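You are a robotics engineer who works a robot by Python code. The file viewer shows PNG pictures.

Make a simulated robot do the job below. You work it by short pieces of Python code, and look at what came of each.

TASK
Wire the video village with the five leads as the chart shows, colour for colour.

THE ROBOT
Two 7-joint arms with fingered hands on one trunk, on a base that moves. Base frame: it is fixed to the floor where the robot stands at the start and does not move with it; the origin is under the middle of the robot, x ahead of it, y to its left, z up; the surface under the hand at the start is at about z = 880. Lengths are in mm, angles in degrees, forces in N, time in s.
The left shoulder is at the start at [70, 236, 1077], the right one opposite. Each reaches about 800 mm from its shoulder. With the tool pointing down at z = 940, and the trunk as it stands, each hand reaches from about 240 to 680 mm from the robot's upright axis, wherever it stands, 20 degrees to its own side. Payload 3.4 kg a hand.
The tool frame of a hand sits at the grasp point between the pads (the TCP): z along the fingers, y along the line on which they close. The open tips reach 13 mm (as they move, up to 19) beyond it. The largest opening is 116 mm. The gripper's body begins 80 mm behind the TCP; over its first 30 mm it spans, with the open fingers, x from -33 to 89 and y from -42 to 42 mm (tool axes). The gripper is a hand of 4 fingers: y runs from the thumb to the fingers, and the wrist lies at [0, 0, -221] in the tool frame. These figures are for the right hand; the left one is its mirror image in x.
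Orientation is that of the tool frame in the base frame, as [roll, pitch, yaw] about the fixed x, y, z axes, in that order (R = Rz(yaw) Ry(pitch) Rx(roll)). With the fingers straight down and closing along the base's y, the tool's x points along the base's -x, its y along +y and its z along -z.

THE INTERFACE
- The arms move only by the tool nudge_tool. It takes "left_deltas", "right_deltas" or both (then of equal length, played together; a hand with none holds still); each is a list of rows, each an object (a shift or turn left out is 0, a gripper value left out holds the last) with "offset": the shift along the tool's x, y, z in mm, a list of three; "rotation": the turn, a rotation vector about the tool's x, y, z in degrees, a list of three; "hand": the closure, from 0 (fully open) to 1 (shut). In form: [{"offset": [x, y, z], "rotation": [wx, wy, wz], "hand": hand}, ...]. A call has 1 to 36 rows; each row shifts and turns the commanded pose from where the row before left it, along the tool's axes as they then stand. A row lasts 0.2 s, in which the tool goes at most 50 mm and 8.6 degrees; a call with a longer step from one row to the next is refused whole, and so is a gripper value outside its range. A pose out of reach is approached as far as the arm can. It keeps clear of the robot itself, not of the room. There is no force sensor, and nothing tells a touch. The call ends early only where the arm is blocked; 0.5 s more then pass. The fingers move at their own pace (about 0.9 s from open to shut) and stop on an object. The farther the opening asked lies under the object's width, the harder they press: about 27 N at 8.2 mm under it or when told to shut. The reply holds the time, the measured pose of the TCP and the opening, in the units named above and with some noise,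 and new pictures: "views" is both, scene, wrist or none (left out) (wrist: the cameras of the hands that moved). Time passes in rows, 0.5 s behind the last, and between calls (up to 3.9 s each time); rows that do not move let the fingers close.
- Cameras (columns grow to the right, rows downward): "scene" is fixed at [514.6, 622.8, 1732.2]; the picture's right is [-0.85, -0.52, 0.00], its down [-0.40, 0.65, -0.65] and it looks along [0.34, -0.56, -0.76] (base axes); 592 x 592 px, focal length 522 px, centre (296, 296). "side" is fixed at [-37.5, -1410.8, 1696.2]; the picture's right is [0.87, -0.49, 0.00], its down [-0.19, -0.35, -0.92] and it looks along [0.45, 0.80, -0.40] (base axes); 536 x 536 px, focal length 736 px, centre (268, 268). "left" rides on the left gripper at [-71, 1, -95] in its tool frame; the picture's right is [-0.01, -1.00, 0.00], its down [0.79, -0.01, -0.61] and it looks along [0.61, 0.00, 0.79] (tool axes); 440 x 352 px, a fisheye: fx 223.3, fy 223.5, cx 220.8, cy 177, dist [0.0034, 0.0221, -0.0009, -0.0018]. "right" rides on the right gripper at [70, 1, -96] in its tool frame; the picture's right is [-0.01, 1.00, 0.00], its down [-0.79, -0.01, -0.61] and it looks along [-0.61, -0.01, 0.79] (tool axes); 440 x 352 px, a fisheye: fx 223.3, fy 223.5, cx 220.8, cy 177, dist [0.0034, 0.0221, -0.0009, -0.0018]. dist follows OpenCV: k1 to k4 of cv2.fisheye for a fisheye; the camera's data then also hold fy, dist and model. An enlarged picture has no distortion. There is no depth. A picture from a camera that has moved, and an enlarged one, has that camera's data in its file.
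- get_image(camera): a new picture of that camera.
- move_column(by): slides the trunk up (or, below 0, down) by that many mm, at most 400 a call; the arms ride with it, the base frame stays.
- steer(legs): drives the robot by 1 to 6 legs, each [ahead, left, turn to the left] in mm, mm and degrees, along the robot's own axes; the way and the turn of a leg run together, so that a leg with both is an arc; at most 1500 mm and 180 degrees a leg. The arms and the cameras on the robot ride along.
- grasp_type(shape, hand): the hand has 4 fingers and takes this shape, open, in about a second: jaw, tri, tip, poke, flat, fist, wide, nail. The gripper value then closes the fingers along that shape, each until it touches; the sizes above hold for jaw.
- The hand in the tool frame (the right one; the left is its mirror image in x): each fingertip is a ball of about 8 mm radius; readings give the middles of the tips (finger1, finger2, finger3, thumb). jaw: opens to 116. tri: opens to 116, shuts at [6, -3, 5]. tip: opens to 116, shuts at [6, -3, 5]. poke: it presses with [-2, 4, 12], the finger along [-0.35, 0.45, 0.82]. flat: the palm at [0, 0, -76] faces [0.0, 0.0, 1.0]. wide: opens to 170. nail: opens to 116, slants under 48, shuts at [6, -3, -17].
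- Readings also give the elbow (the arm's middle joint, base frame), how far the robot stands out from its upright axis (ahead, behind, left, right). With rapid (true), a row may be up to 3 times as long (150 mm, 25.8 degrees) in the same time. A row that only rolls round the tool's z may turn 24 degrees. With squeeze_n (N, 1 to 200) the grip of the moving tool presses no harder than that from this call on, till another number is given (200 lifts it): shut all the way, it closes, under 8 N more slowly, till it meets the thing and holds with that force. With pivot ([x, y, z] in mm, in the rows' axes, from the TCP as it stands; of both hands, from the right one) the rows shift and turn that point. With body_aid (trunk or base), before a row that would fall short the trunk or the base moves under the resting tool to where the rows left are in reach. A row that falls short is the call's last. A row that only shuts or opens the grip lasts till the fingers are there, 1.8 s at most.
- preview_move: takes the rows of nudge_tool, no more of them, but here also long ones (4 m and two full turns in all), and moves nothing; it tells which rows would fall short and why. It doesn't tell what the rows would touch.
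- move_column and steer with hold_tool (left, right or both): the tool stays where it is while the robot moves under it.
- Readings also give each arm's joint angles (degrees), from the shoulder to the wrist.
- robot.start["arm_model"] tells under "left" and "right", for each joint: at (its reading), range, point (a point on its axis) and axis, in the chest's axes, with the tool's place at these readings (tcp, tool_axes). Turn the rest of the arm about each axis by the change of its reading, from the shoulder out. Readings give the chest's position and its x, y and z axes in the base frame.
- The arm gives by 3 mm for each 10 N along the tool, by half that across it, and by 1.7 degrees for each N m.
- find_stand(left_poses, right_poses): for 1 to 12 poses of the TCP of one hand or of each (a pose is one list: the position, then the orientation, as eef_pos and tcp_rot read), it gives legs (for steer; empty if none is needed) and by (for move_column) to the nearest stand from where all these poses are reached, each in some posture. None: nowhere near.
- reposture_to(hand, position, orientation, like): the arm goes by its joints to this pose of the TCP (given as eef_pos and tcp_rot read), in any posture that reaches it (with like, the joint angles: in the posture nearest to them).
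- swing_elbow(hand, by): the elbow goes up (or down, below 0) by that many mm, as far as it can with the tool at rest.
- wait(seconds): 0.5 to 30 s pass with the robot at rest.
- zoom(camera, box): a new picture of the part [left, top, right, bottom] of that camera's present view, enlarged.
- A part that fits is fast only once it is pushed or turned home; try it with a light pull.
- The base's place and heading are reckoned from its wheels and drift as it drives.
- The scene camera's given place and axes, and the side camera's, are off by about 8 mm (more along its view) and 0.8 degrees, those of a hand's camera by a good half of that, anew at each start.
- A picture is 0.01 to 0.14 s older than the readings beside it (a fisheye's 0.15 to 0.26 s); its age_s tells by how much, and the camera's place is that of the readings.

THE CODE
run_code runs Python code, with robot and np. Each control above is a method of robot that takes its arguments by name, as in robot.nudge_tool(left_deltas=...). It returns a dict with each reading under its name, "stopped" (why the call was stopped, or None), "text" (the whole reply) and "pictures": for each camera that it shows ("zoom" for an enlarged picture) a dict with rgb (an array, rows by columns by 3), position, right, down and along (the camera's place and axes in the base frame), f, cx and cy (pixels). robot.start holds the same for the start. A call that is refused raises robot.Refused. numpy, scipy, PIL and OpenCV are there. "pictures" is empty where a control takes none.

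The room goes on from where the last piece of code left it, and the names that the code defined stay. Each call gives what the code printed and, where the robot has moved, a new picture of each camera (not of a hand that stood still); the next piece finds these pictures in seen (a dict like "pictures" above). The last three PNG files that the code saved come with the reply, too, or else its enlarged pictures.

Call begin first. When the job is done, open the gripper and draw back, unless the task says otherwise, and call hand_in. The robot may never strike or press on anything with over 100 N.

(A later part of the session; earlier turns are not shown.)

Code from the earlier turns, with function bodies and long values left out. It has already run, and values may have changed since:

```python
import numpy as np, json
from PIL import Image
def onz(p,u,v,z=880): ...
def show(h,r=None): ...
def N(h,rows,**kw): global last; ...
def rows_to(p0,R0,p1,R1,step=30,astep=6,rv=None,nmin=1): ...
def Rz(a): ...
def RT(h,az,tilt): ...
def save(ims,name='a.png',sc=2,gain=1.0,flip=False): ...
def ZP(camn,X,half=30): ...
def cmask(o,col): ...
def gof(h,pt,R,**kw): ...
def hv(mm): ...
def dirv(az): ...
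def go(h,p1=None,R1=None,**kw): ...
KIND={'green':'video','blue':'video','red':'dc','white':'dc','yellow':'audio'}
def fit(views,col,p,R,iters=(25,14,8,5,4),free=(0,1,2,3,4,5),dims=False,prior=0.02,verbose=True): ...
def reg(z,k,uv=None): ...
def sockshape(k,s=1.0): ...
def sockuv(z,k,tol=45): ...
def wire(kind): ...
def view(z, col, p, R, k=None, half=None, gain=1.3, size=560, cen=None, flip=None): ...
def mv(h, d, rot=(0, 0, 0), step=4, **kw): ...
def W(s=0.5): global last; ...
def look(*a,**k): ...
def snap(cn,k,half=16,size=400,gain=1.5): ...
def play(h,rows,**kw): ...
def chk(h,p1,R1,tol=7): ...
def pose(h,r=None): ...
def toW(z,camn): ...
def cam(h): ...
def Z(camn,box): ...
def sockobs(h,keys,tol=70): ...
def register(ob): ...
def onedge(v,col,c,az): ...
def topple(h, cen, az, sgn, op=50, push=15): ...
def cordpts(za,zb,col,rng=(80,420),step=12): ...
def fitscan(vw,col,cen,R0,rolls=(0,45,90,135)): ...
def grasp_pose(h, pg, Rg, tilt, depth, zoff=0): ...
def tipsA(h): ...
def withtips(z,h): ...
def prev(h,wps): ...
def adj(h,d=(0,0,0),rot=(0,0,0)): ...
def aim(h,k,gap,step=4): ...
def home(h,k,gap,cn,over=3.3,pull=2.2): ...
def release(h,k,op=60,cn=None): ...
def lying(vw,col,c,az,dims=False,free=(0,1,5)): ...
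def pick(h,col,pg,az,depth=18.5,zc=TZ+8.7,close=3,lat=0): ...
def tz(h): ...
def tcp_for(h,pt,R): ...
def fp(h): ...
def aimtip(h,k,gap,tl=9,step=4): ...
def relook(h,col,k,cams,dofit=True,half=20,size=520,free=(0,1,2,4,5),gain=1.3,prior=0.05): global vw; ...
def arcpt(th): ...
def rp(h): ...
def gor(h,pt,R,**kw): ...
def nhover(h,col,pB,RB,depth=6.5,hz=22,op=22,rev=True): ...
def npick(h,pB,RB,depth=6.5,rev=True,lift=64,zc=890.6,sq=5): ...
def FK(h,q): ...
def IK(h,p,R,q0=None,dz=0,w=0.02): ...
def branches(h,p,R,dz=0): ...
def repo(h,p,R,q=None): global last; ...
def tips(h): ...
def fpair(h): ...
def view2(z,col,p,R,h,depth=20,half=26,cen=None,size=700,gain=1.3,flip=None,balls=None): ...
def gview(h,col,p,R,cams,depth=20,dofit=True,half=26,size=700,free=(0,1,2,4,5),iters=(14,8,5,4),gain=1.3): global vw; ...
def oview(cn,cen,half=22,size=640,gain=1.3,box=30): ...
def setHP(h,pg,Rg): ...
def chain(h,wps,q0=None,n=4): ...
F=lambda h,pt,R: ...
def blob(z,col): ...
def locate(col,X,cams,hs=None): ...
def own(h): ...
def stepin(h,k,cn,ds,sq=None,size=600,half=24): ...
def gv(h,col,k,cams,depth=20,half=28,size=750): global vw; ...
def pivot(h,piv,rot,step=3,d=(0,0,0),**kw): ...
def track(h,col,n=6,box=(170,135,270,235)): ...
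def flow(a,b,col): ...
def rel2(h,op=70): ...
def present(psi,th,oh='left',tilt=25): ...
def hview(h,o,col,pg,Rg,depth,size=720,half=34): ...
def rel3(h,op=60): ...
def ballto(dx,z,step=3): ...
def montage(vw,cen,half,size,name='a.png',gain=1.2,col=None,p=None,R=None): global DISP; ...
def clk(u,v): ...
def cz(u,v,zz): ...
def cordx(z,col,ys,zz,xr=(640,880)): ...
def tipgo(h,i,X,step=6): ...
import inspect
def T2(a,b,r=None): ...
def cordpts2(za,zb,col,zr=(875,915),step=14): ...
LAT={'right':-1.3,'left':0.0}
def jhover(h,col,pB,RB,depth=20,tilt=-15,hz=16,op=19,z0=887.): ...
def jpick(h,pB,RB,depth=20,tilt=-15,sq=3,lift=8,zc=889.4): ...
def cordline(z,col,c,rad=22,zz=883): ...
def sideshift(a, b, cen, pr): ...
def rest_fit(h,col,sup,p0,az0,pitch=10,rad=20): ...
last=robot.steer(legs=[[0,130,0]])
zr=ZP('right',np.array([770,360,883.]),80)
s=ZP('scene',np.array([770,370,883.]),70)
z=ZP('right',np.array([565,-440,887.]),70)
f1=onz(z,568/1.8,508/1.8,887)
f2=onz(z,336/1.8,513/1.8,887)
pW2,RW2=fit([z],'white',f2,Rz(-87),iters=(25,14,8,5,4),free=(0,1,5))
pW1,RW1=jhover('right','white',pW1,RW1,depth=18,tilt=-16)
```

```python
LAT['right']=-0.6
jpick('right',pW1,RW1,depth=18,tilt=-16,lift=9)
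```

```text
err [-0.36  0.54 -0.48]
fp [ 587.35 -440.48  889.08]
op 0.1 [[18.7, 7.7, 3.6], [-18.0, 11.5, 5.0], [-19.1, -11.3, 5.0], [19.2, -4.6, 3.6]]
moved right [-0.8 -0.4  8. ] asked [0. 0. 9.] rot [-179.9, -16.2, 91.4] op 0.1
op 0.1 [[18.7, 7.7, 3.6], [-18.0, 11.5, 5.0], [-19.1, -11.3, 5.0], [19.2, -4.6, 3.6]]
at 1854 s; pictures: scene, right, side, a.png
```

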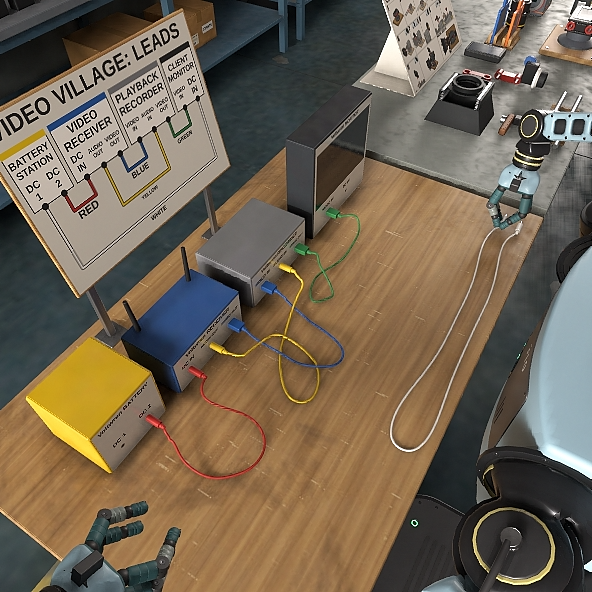

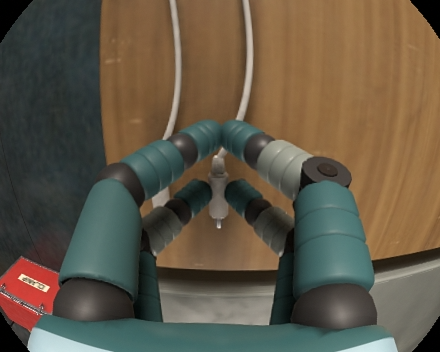

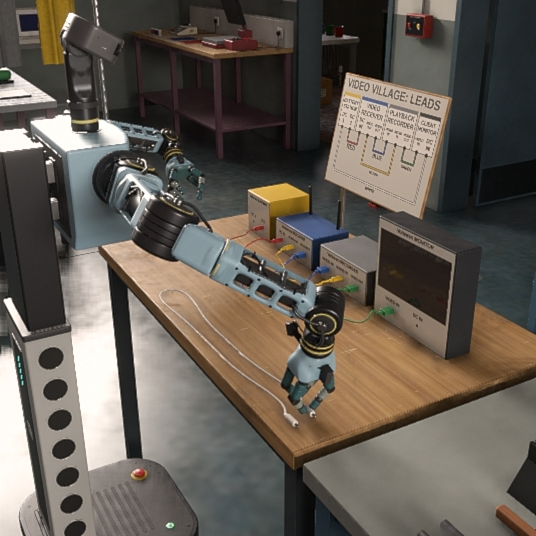

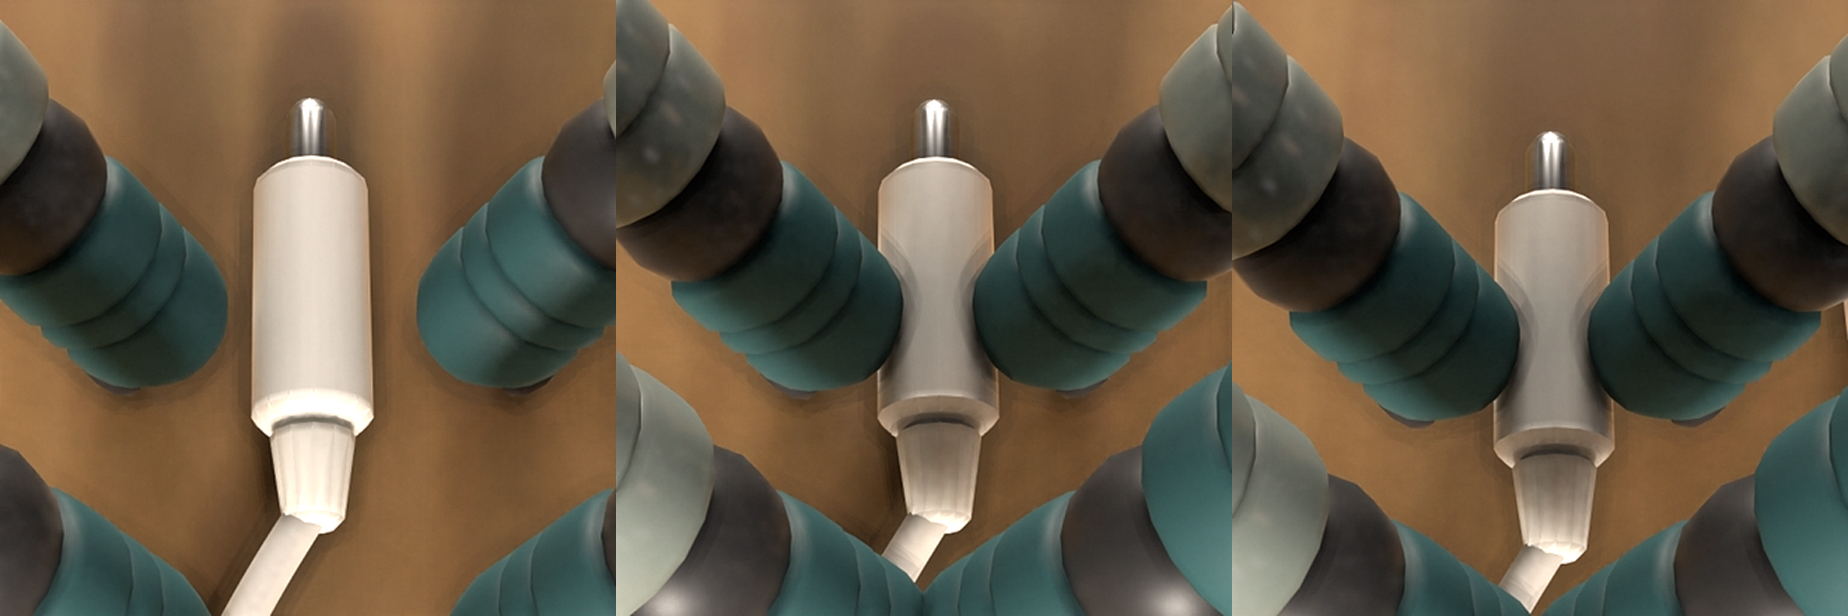

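```python
o0=own('right')
def path(h,wps,step=22,astep=7):
    p,R=pose(h); rows=[]
    for p1,R1 in wps:
        p1=np.array(p1,float); rows+=rows_to(p,R,p1,R1,step,astep); p,R=p1,R1
    play(h,rows); chk(h,p,R)
wps=[F('right',[640,-450,901],RT('right',-55,-16)),F('right',[700,-420,901],RT('right',-8,-16)),F('right',[735,-350,901],RT('right',35,-16)),F('right',[730,-230,901],RT('right',65,-16)),F('right',[700,-80,901],RT('right',75,-16))]
q=chain('right',wps+[F('right',[665,60,901],RT('right',75,-16)),F('right',[660,230,901],RT('right',70,-16)),F('right',[754,333,901],RT('right',55,-16))])
```

```text
[ 630. -436.  911.] [ 69.  90. -95.  62. 110. -82. -67.] err 0.0 margin 33 elb [ 435. -320. 1235.]
[ 683. -418.  911.] [ 71.  80. -92.  63.  94. -86. -99.] err 0.0 margin 29 elb [ 479. -311. 1222.]
[ 721. -360.  911.] [  73.   79.  -92.   81.   81.  -84. -120.] err 0.0 margin 29 elb [ 484. -310. 1223.]
[ 723. -245.  911.] [  73.   79.  -93.  107.   72.  -85. -123.] err 0.0 margin 30 elb [ 486. -309. 1222.]
[696. -96. 911.] [  74.   65.  -96.  122.   69.  -92. -104.] err 0.0 margin 22 elb [ 545. -280. 1204.]
[661.  44. 911.] [  78.   38. -102.  121.   74.  -94.  -78.] err 0.0 margin 20 elb [ 633. -191. 1192.]
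[654. 214. 911.] [  80.    2. -103.   94.   86.  -92.  -65.] err 0.0 margin 21 elb [ 675.  -25. 1196.]
[744. 319. 911.] [ 72. -23. -91.  43.  77. -96. -77.] err 10.8 margin 0 elb [ 633.   89. 1174.]
at 1854 s; pictures: 2660_zoom.png
```

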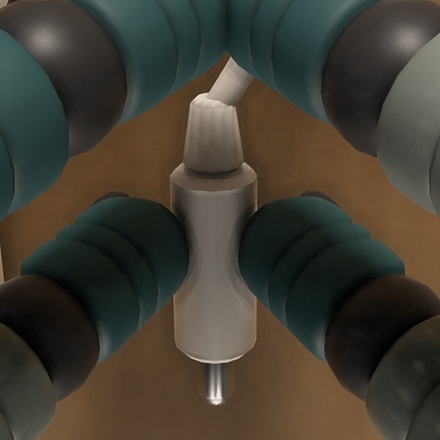

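```python
path('right',wps); W(0.5); print(last['right_fingertips'],fp('right'))
o1=own('right'); save([o0,o1],'a.png',1.3,flip=True)
q=chain('right',[F('right',[665,60,901],RT('right',75,-12)),F('right',[660,230,902],RT('right',70,-8)),F('right',[754,333,901],RT('right',55,-4)),F('right',[754,333,895],RT('right',55,-4))])
```

```text
[[18.7, 7.7, 3.6], [-18.0, 11.5, 5.0], [-19.1, -11.3, 5.0], [19.2, -4.6, 3.6]] [701.1  -77.31 901.88]
[660.  43. 909.] [  77.   42. -102.  124.   73.  -91.  -79.] err 0.0 margin 19 elb [ 624. -206. 1193.]
[654. 213. 909.] [  78.    9. -101.  103.   79.  -88.  -63.] err 0.0 margin 23 elb [ 675.  -57. 1185.]
[743. 318. 907.] [ 76. -13. -97.  62.  82. -84. -68.] err 0.1 margin 10 elb [ 659.   46. 1183.]
[743. 318. 901.] [ 75. -13. -96.  61.  80. -84. -68.] err 0.0 margin 10 elb [ 657.   46. 1177.]
at 1861 s; pictures: scene, right, side, a.png
```

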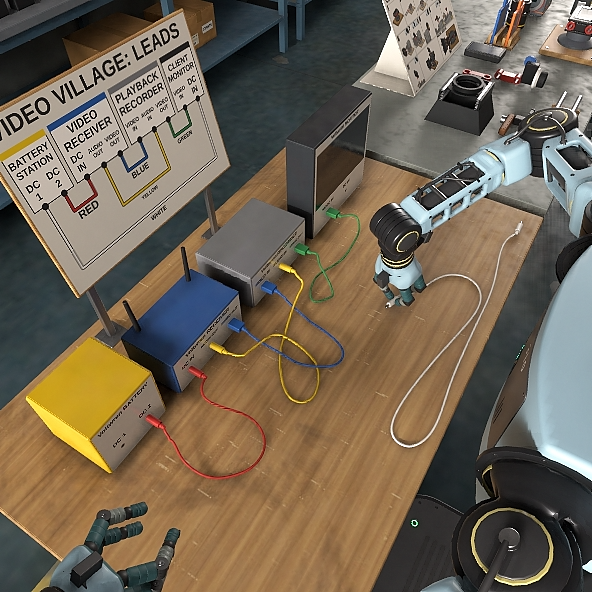

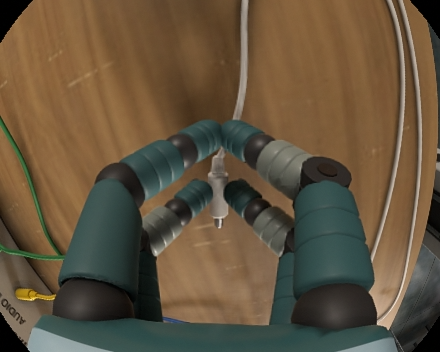

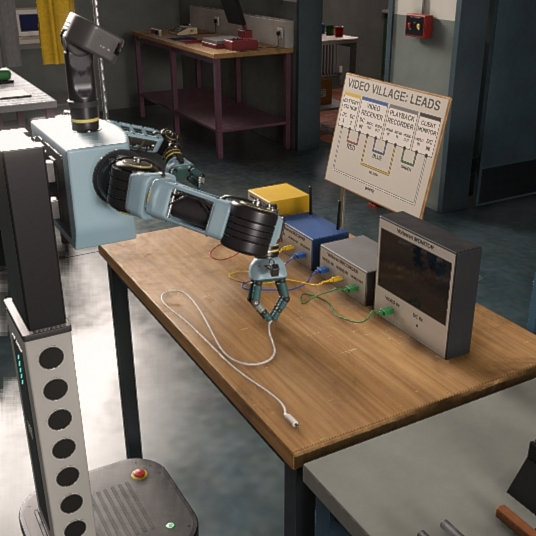

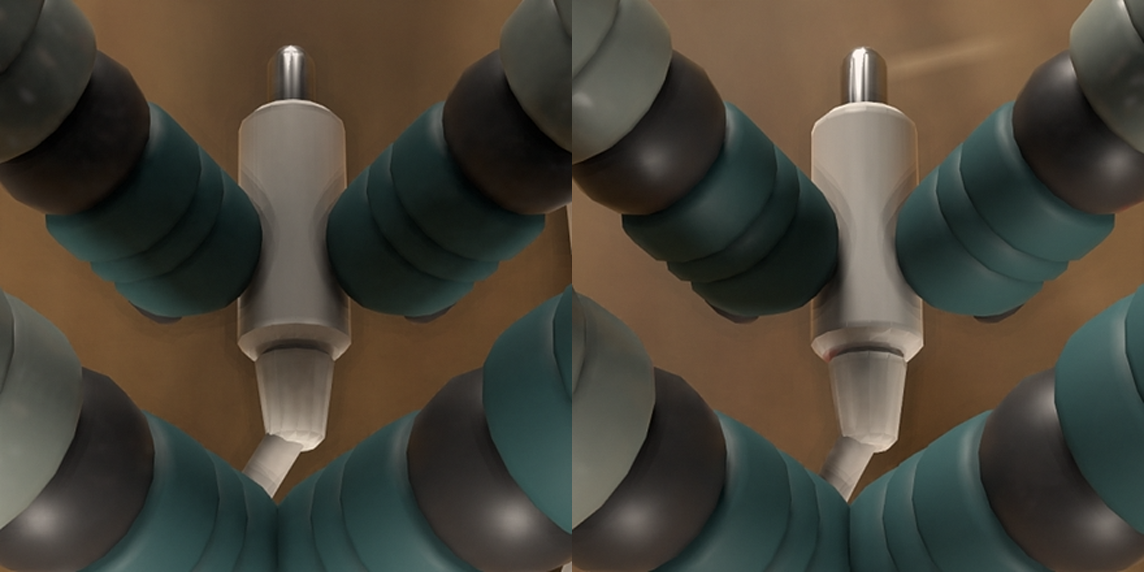

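```python
N('right',[{}],squeeze_n=2.5)
path('right',[F('right',[668,60,899],RT('right',76,-14)),F('right',[662,230,900],RT('right',70,-10)),F('right',[720,290,902],RT('right',55,-8)),F('right',[754.3,332.3,902],RT('right',52,-6))],step=24); W(0.5)
print(last['right_fingertips'],fp('right'))
cen=np.array([752,329,888.])
za=ZP('right',cen,55); print(cordline(za,'red',cen,rad=32,zz=883))
Image.fromarray(np.hstack([view2(za,None,cen,Rz(52),'right',0,40,size=700),oview('left',cen,45,700,box=36)])).save('a.png')
```

```text
[[18.9, 7.7, 4.6], [-18.0, 11.5, 5.0], [-19.1, -11.3, 5.0], [19.2, -4.6, 3.6]] [752.37 330.05 902.67]
(array([754.31, 318.25]), array([-0.45,  0.89]))
at 1868 s; pictures: scene, right, side, a.png
```

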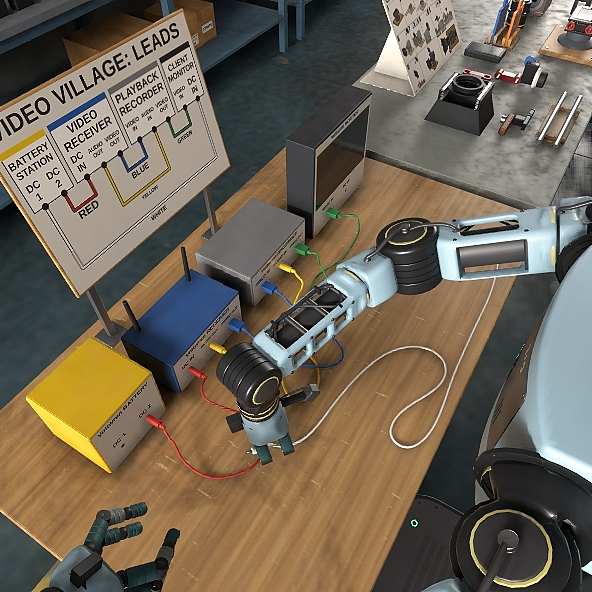

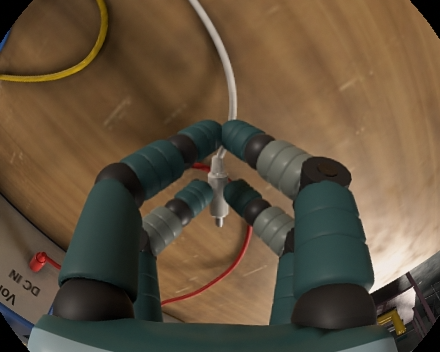

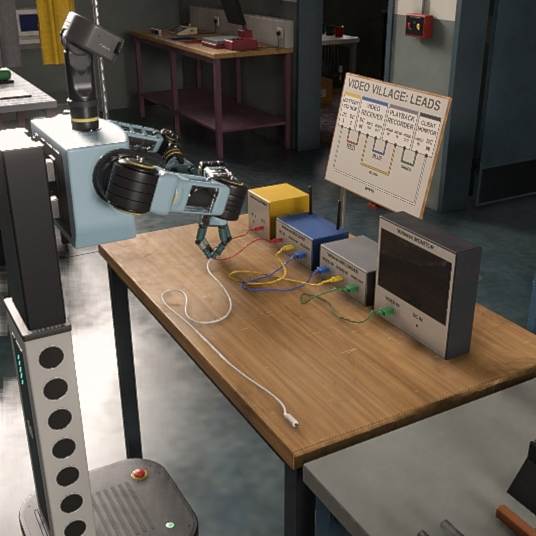

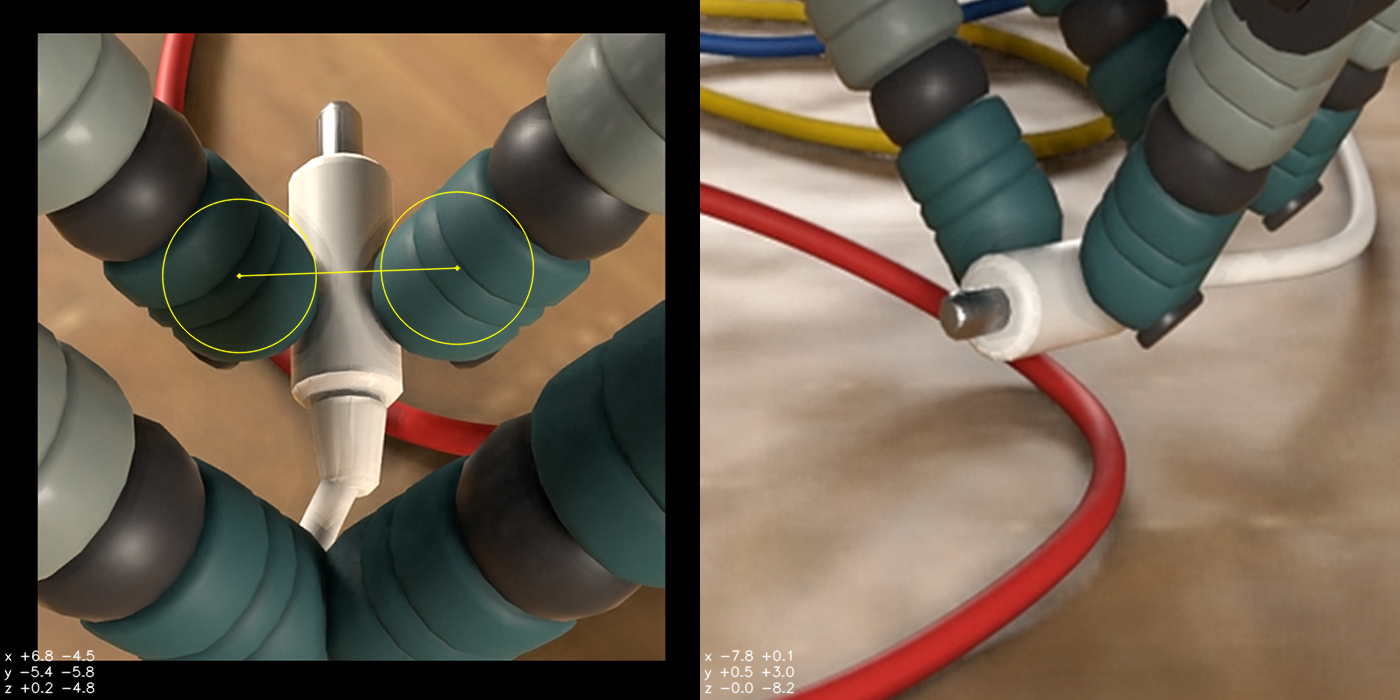

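```python
mv('right',[-0.4,-0.5,-5.8],step=2); W(0.5); print(fp('right'))
N('right',[{'hand':hv(w)} for w in (9,13,18,24)],squeeze_n=200); W(0.7)
ims=[oview('right',cen,36,620,box=52)]
mv('right',[0,0,14],step=4)
p,R,sd,za=rest_fit('right','white','red',cen+22*dirv(52),54)
ims+= [view2(za,'white',p,R,'right',sd,36,size=620),oview('left',cen,40,620,box=34)]
Image.fromarray(np.hstack(ims)).save('a.png')
```

```text
moved right [-1.4   0.59 -5.1 ] asked [-0.4 -0.5 -5.8] rot [179.9, -5.9, -128.1] op 0.1
[750.97 330.64 897.57]
moved right [-0.81  1.   12.1 ] asked [ 0.  0. 14.] rot [179.9, -5.9, -128.1] op 24.5
white front [756.36 348.96 887.58] az 68.6 pitch(up) -9.7 roll 2.5 n [102] rms 0.10 
support depth 16.7, crossing angle 40 fp [750.16 331.63 909.57]
at 1874 s; pictures: scene, right, side, a.png
```

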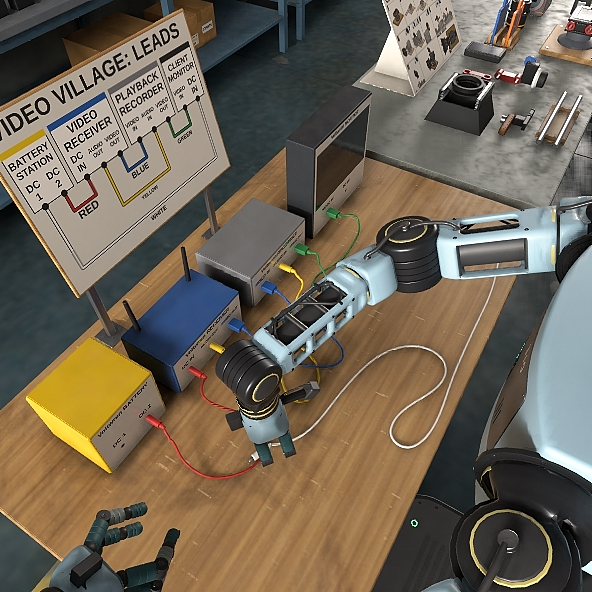

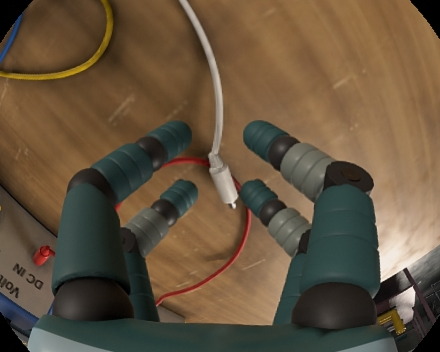

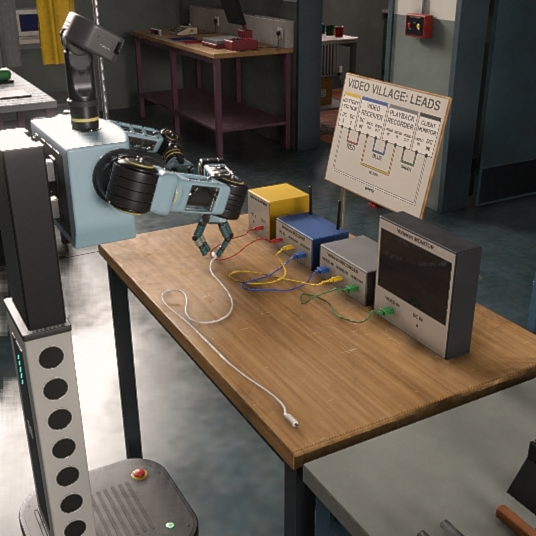

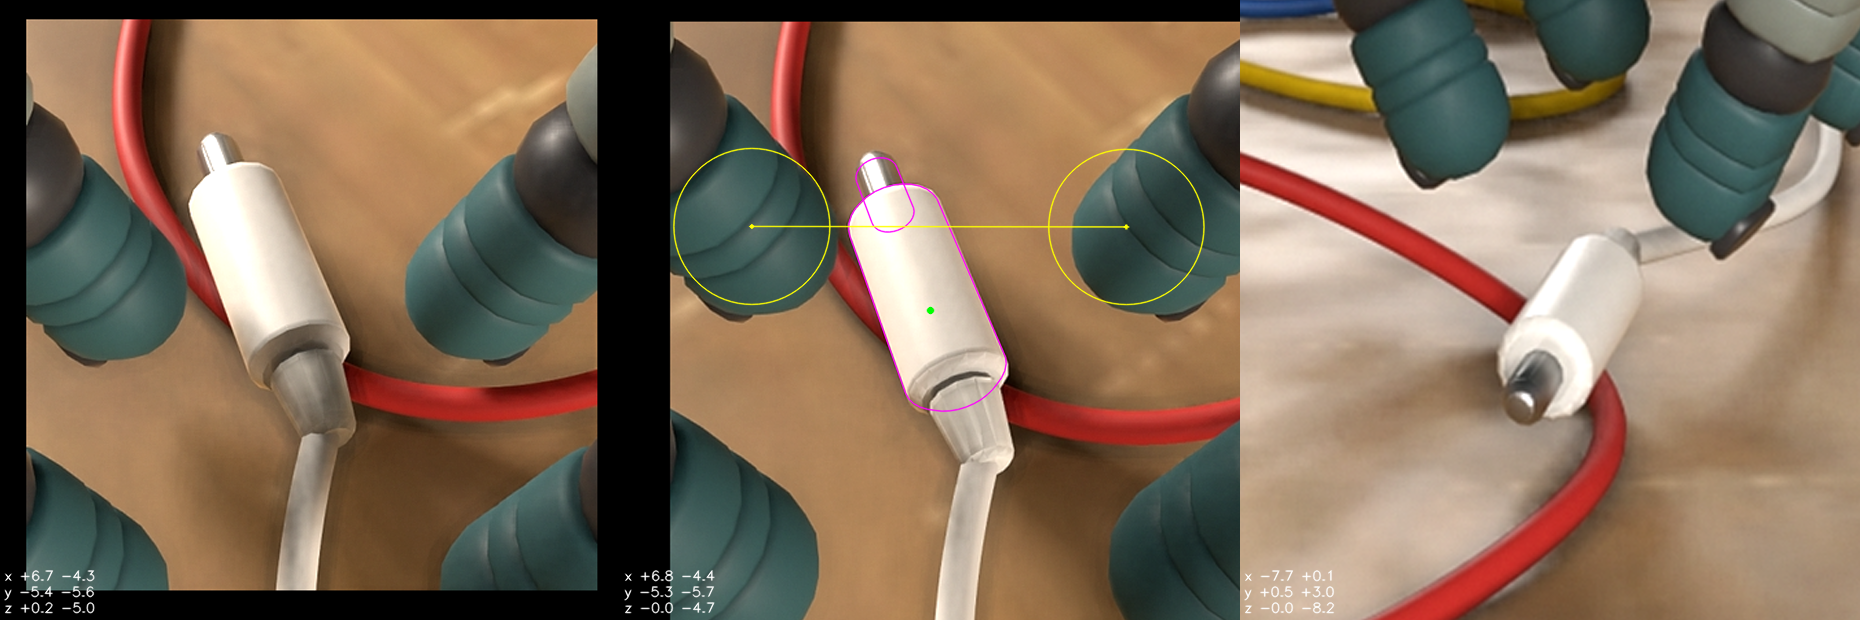

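```python
pW1,RW1=p,R
mv('right',[-15,-15,60],step=12)
gof('right',[700,100,1010],RT('right',40,0)); gof('right',[700,-130,1000],RT('right',-10,0));  gof('right',[660,-330,990],RT('right',-70,-5)); W(0.6)
s=ZP('scene',np.array([640,0,883.]),130)
m=cmask(s['rgb'],'white')&(s['rgb'].min(2)>170)
vs,us=np.nonzero(m); B=np.array([onz(s,u+.5,v+.5,883) for u,v in zip(us[::3],vs[::3])])
import matplotlib; matplotlib.use('Agg'); import matplotlib.pyplot as plt
plt.figure(figsize=(9,6)); plt.plot(-B[:,1],B[:,0],'.',ms=2); plt.axis('equal'); plt.xlim(-350,400); plt.ylim(480,900); plt.grid(); plt.xlabel('-y'); plt.savefig('b.png'); plt.close()
```

```text
moved right [-15.5 -17.1  59.9] asked [-15. -15.  60.] rot [179.9, -5.9, -128.1] op 24.5
Traceback (most recent call last):
  File "code245", line 8, in <module>
    import matplotlib; matplotlib.use('Agg'); import matplotlib.pyplot as plt
    ^^^^^^^^^^^^^^^^^
ModuleNotFoundError: No module named 'matplotlib'
at 1885 s; pictures: scene, right, side, 2691_zoom.png
```

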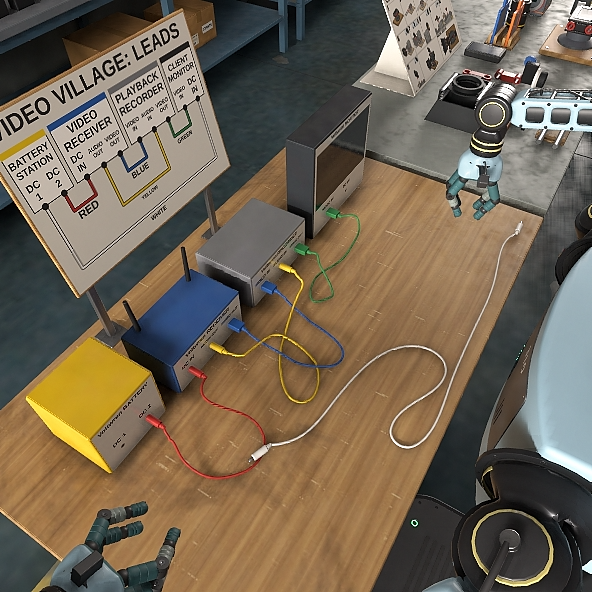

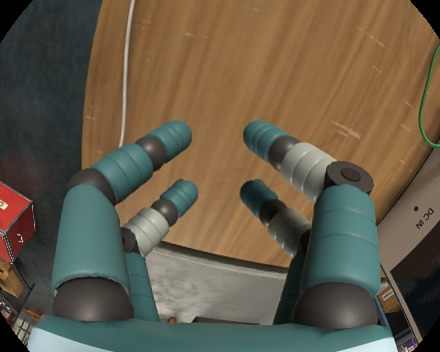

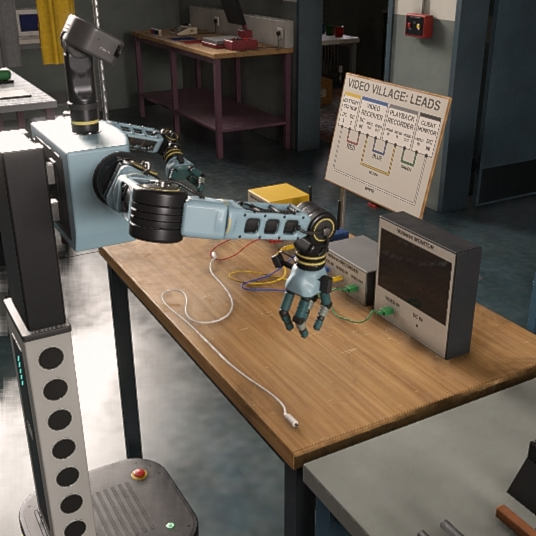

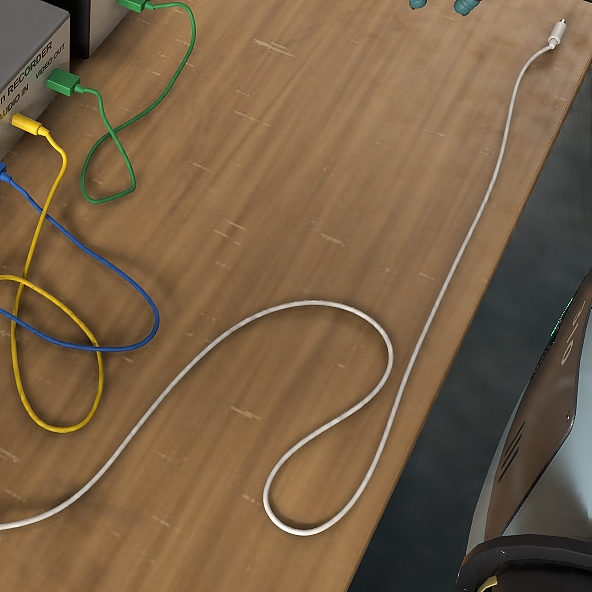

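```python
for uv in [(60,508),(130,435),(200,355),(240,322),(275,306),(312,302),(350,309),(380,330),(391,360),(370,398),(300,445),(266,495),(305,533),(360,492),(410,365),(490,195),(515,90),(550,45)]:
    print(uv,np.round(onz(s,*uv,883)[:2]),end='; ')
print()
for az in (80,95,110):
    q=chain('right',[F('right',[700,-330,901],RT('right',40,-10)),F('right',[680,-150,901],RT('right',75,-8)),F('right',[630,10,891],RT('right',az,-3))])
```

```text
(60, 508) [712. 274.]; (130, 435) [697. 192.]; (200, 355) [684.  97.]; (240, 322) [669.  50.]; (275, 306) [651.  19.]; (312, 302) [626.  -1.]; (350, 309) [595. -12.]; (380, 330) [565.  -5.]; (391, 360) [546.  18.]; (370, 398) [548.  61.]; (300, 445) [579. 130.]; (266, 495) [583. 182.]; (305, 533) [546. 195.]; (360, 492) [523. 142.]; (410, 365) [531.  14.]; (490, 195) [ 534. -199.]; (515, 90) [ 556. -346.]; (550, 45) [ 546. -429.]; 
[ 686. -342.  909.] [  53.   91.  -74.   96.   83.  -77. -122.] err 0.0 margin 34 elb [ 432. -320. 1237.]
[ 675. -168.  908.] [  52.   85.  -75.  126.   70.  -81. -121.] err 0.0 margin 18 elb [ 454. -316. 1219.]
[627.  -8. 896.] [ 51.  65. -81. 138.  60. -88. -96.] err 0.0 margin 6 elb [ 523. -280. 1158.]
[ 686. -342.  909.] [  53.   91.  -74.   96.   83.  -77. -122.] err 0.0 margin 34 elb [ 432. -320. 1237.]
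[ 675. -168.  908.] [  52.   85.  -75.  126.   70.  -81. -121.] err 0.0 margin 18 elb [ 454. -316. 1219.]
[632.  -9. 896.] [  52.   65.  -81.  138.   59.  -88. -111.] err 0.0 margin 6 elb [ 525. -280. 1160.]
[ 686. -342.  909.] [  53.   91.  -74.   96.   83.  -77. -122.] err 0.0 margin 34 elb [ 432. -320. 1237.]
[ 675. -168.  908.] [  52.   85.  -75.  126.   70.  -81. -121.] err 0.0 margin 18 elb [ 454. -316. 1219.]
[636.  -8. 896.] [  53.   64.  -82.  138.   59.  -87. -126.] err 0.0 margin 6 elb [ 527. -279. 1161.]
at 1885 s; pictures: none, as the robot has not moved
```

```python
gof('right',[555,-438,945],RT('right',-88,-16)); W(0.6)
z=ZP('right',pW2+[0,12,0],50); pW2,RW2=fit([z],'white',pW2,RW2,iters=(40,25,14,8,5,4),free=(0,1,5))
pW2,RW2=jhover('right','white',pW2,RW2,depth=18,tilt=-16)
```

```text
white front [ 549.45 -458.02  887.  ] az -88.1 pitch(up) 0.0 roll 0.0 n [107] rms 0.10 
white front [ 549.65 -458.42  887.  ] az -88.3 pitch(up) 0.0 roll 0.0 n [116] rms 0.13 
shift [ 0.2 -0.4  0. ] fp [ 549.42 -441.24  908.74] [[18.5, 17.4, 4.9], [-19.0, 16.9, 4.9], [-19.8, -17.4, 5.0], [18.6, -16.9, 5.3]]
at 1890 s; pictures: scene, right, side, a.png
```

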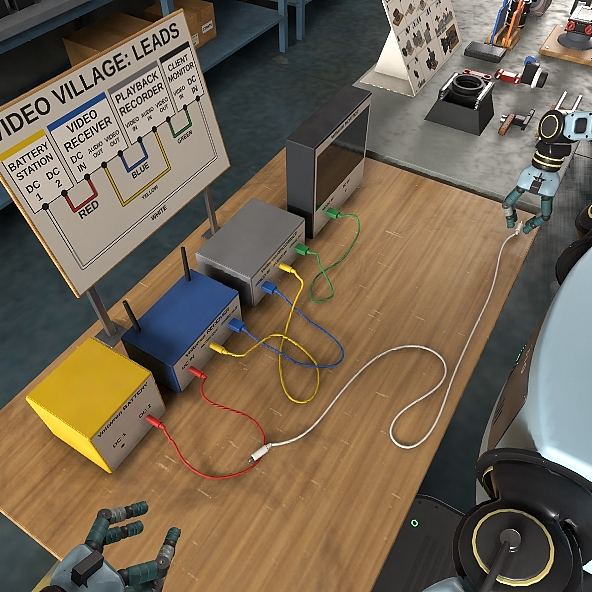

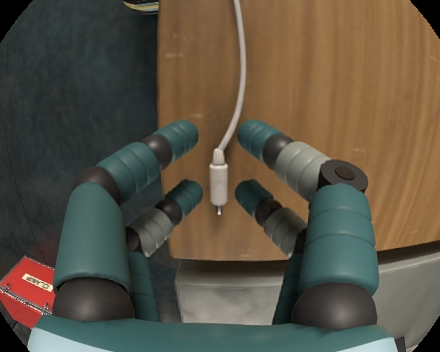

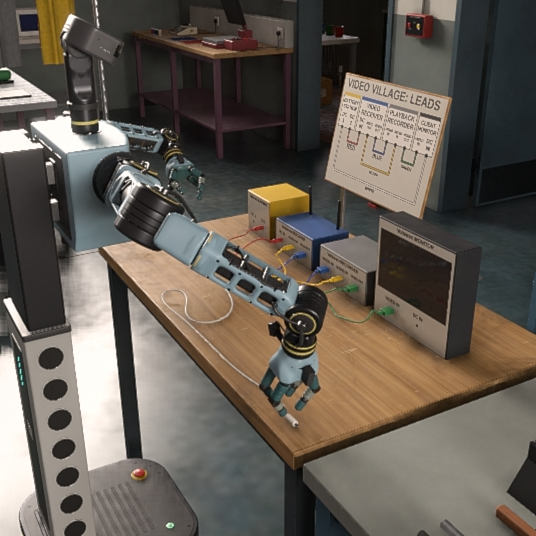

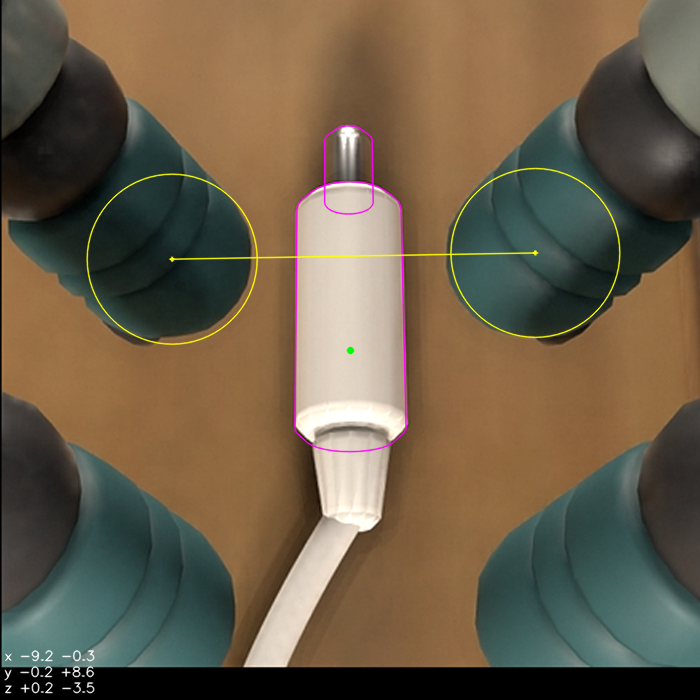

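```python
jpick('right',pW2,RW2,depth=18,tilt=-16,lift=9)
wps=[F('right',[620,-455,900],RT('right',-55,-16)),F('right',[700,-420,900],RT('right',-10,-16)),F('right',[745,-340,900],RT('right',35,-16)),F('right',[745,-220,900],RT('right',70,-14)),F('right',[712,-90,900],RT('right',95,-12))]
q=chain('right',wps+[F('right',[668,53,901],RT('right',108,-6))])
```

```text
err [0.3  0.9  0.56]
fp [ 548.71 -439.66  890.37]
op 4.4 [[19.3, 5.5, 2.5], [-19.4, 10.9, 4.4], [-18.9, -12.3, 5.4], [19.4, -6.8, 2.6]]
moved right [ 0.9  -0.49  9.3 ] asked [0. 0. 9.] rot [179.7, -16.1, 91.5] op 4.3
op 4.3 [[19.3, 5.5, 2.5], [-19.4, 10.9, 4.4], [-18.9, -12.3, 5.4], [19.4, -6.8, 2.6]]
[ 610. -441.  910.] [ 61.  94. -89.  65. 111. -81. -68.] err 0.0 margin 34 elb [ 420. -322. 1239.]
[ 683. -417.  910.] [ 66.  81. -85.  63.  93. -87. -97.] err 0.0 margin 28 elb [ 478. -312. 1217.]
[ 731. -350.  910.] [  69.   78.  -87.   81.   80.  -86. -119.] err 0.0 margin 28 elb [ 491. -308. 1215.]
[ 739. -236.  909.] [  70.   77.  -89.  106.   72.  -84. -128.] err 0.0 margin 29 elb [ 493. -307. 1214.]
[ 714. -108.  908.] [  70.   70.  -92.  123.   65.  -86. -127.] err 0.0 margin 21 elb [ 525. -292. 1202.]
[674.  35. 907.] [  72.   50.  -96.  129.   66.  -88. -116.] err 0.0 margin 15 elb [ 598. -235. 1179.]
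at 1897 s; pictures: scene, right, side, a.png
```

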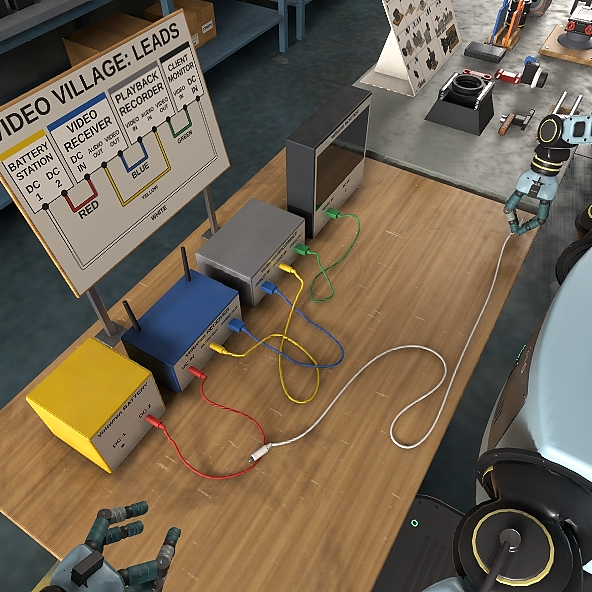

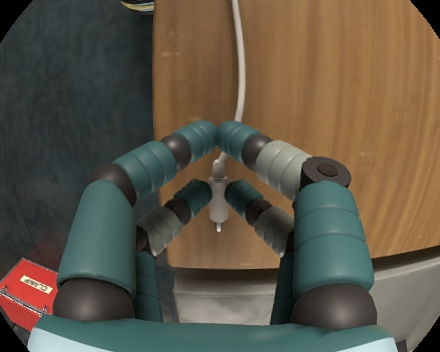

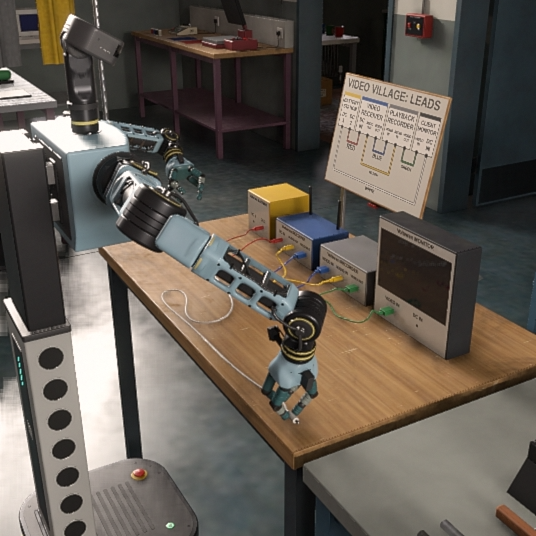

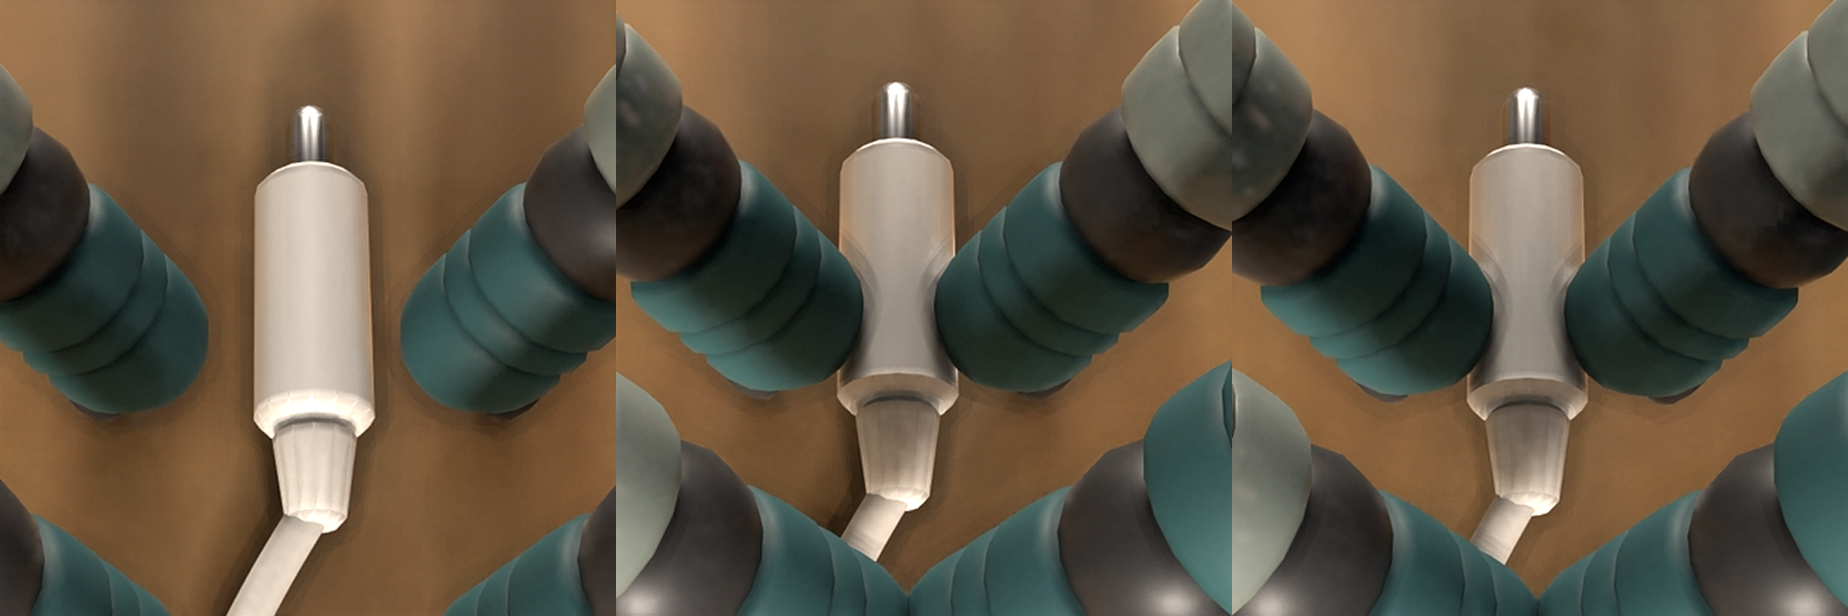

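```python
path('right',wps+[F('right',[685,-5,901],RT('right',104,-9)),F('right',[668.5,51.5,902],RT('right',110,-6))],step=24); W(0.5)
print(last['right_fingertips'],fp('right'))
cen=np.array([669,50,888.])
za=ZP('right',cen,60)
Image.fromarray(np.hstack([view2(za,None,cen,Rz(110),'right',0,44,size=700),oview('scene',cen,60,700,box=34)])).save('a.png')
```

```text
[[19.3, 5.5, 2.5], [-19.4, 10.9, 4.4], [-18.5, -10.3, 5.3], [19.4, -6.8, 2.6]] [668.95  51.99 899.94]
at 1906 s; pictures: scene, right, side, a.png
```

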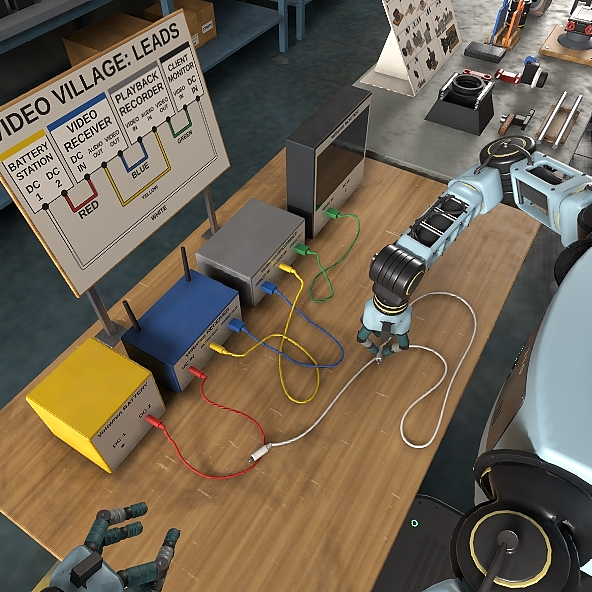

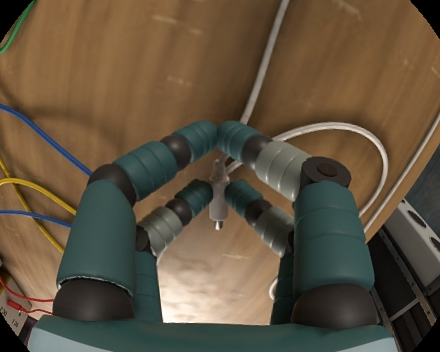

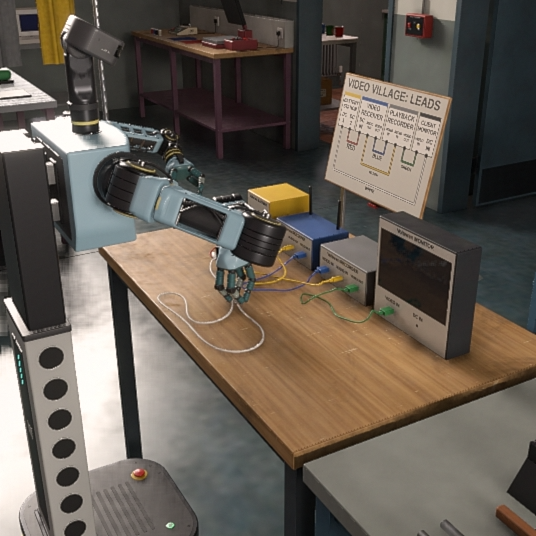

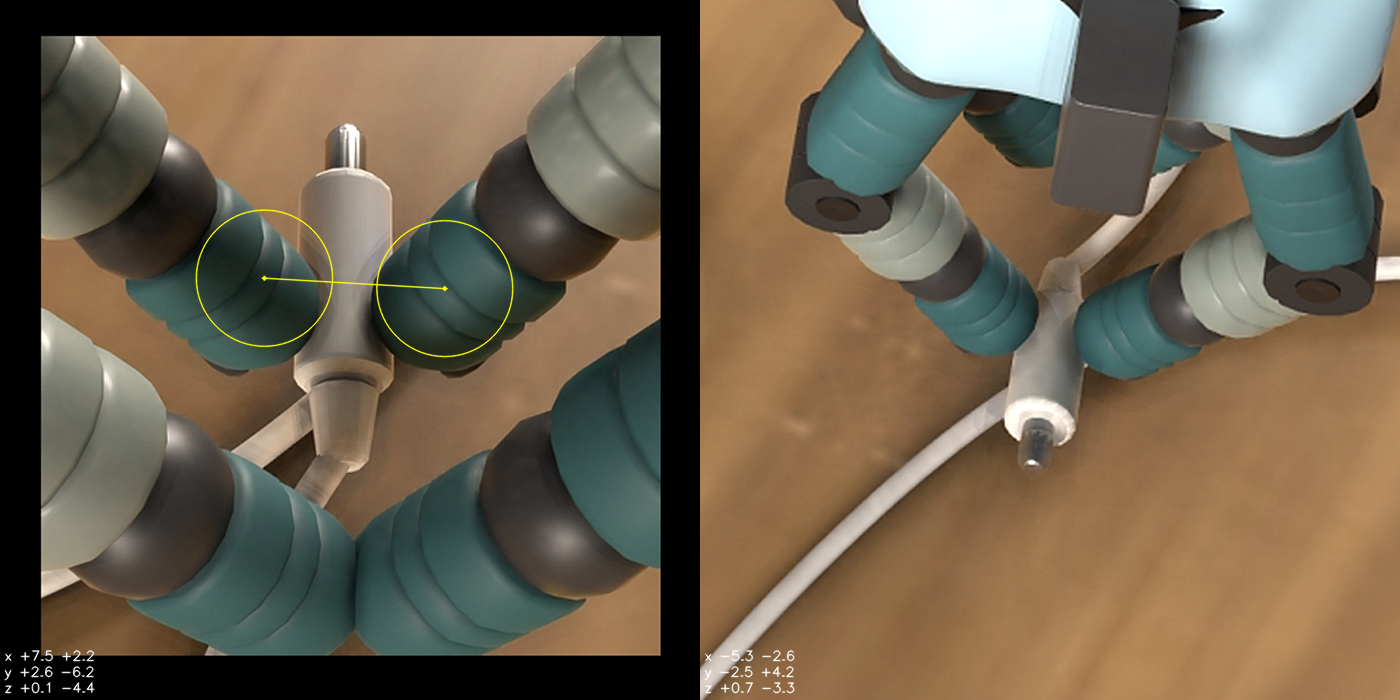

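```python
mv('right',-1.0*dirv(110)+[0,0,-3.2],step=2); W(0.5); print(fp('right'))
N('right',[{'hand':hv(w)} for w in (9,13,18,22)],squeeze_n=200); W(0.7)
ims=[oview('right',cen,36,620,box=52)]
mv('right',[0,0,11],step=4); W(0.6)
za=ZP('right',cen,56); ims+=[view(za,None,cen,np.eye(3),half=36,cen=cen,size=620),oview('scene',cen,40,620,box=25)]
Image.fromarray(np.hstack(ims)).save('a.png')
```

```text
moved right [-0.39 -1.5  -2.8 ] asked [ 0.34 -0.94 -3.2 ] rot [180.0, -6.0, -70.5] op 4.2
[668.69  51.   897.24]
moved right [ 0.9   0.21 10.1 ] asked [ 0.  0. 11.] rot [180.0, -6.0, -70.6] op 21.6
at 1912 s; pictures: scene, right, side, a.png
```

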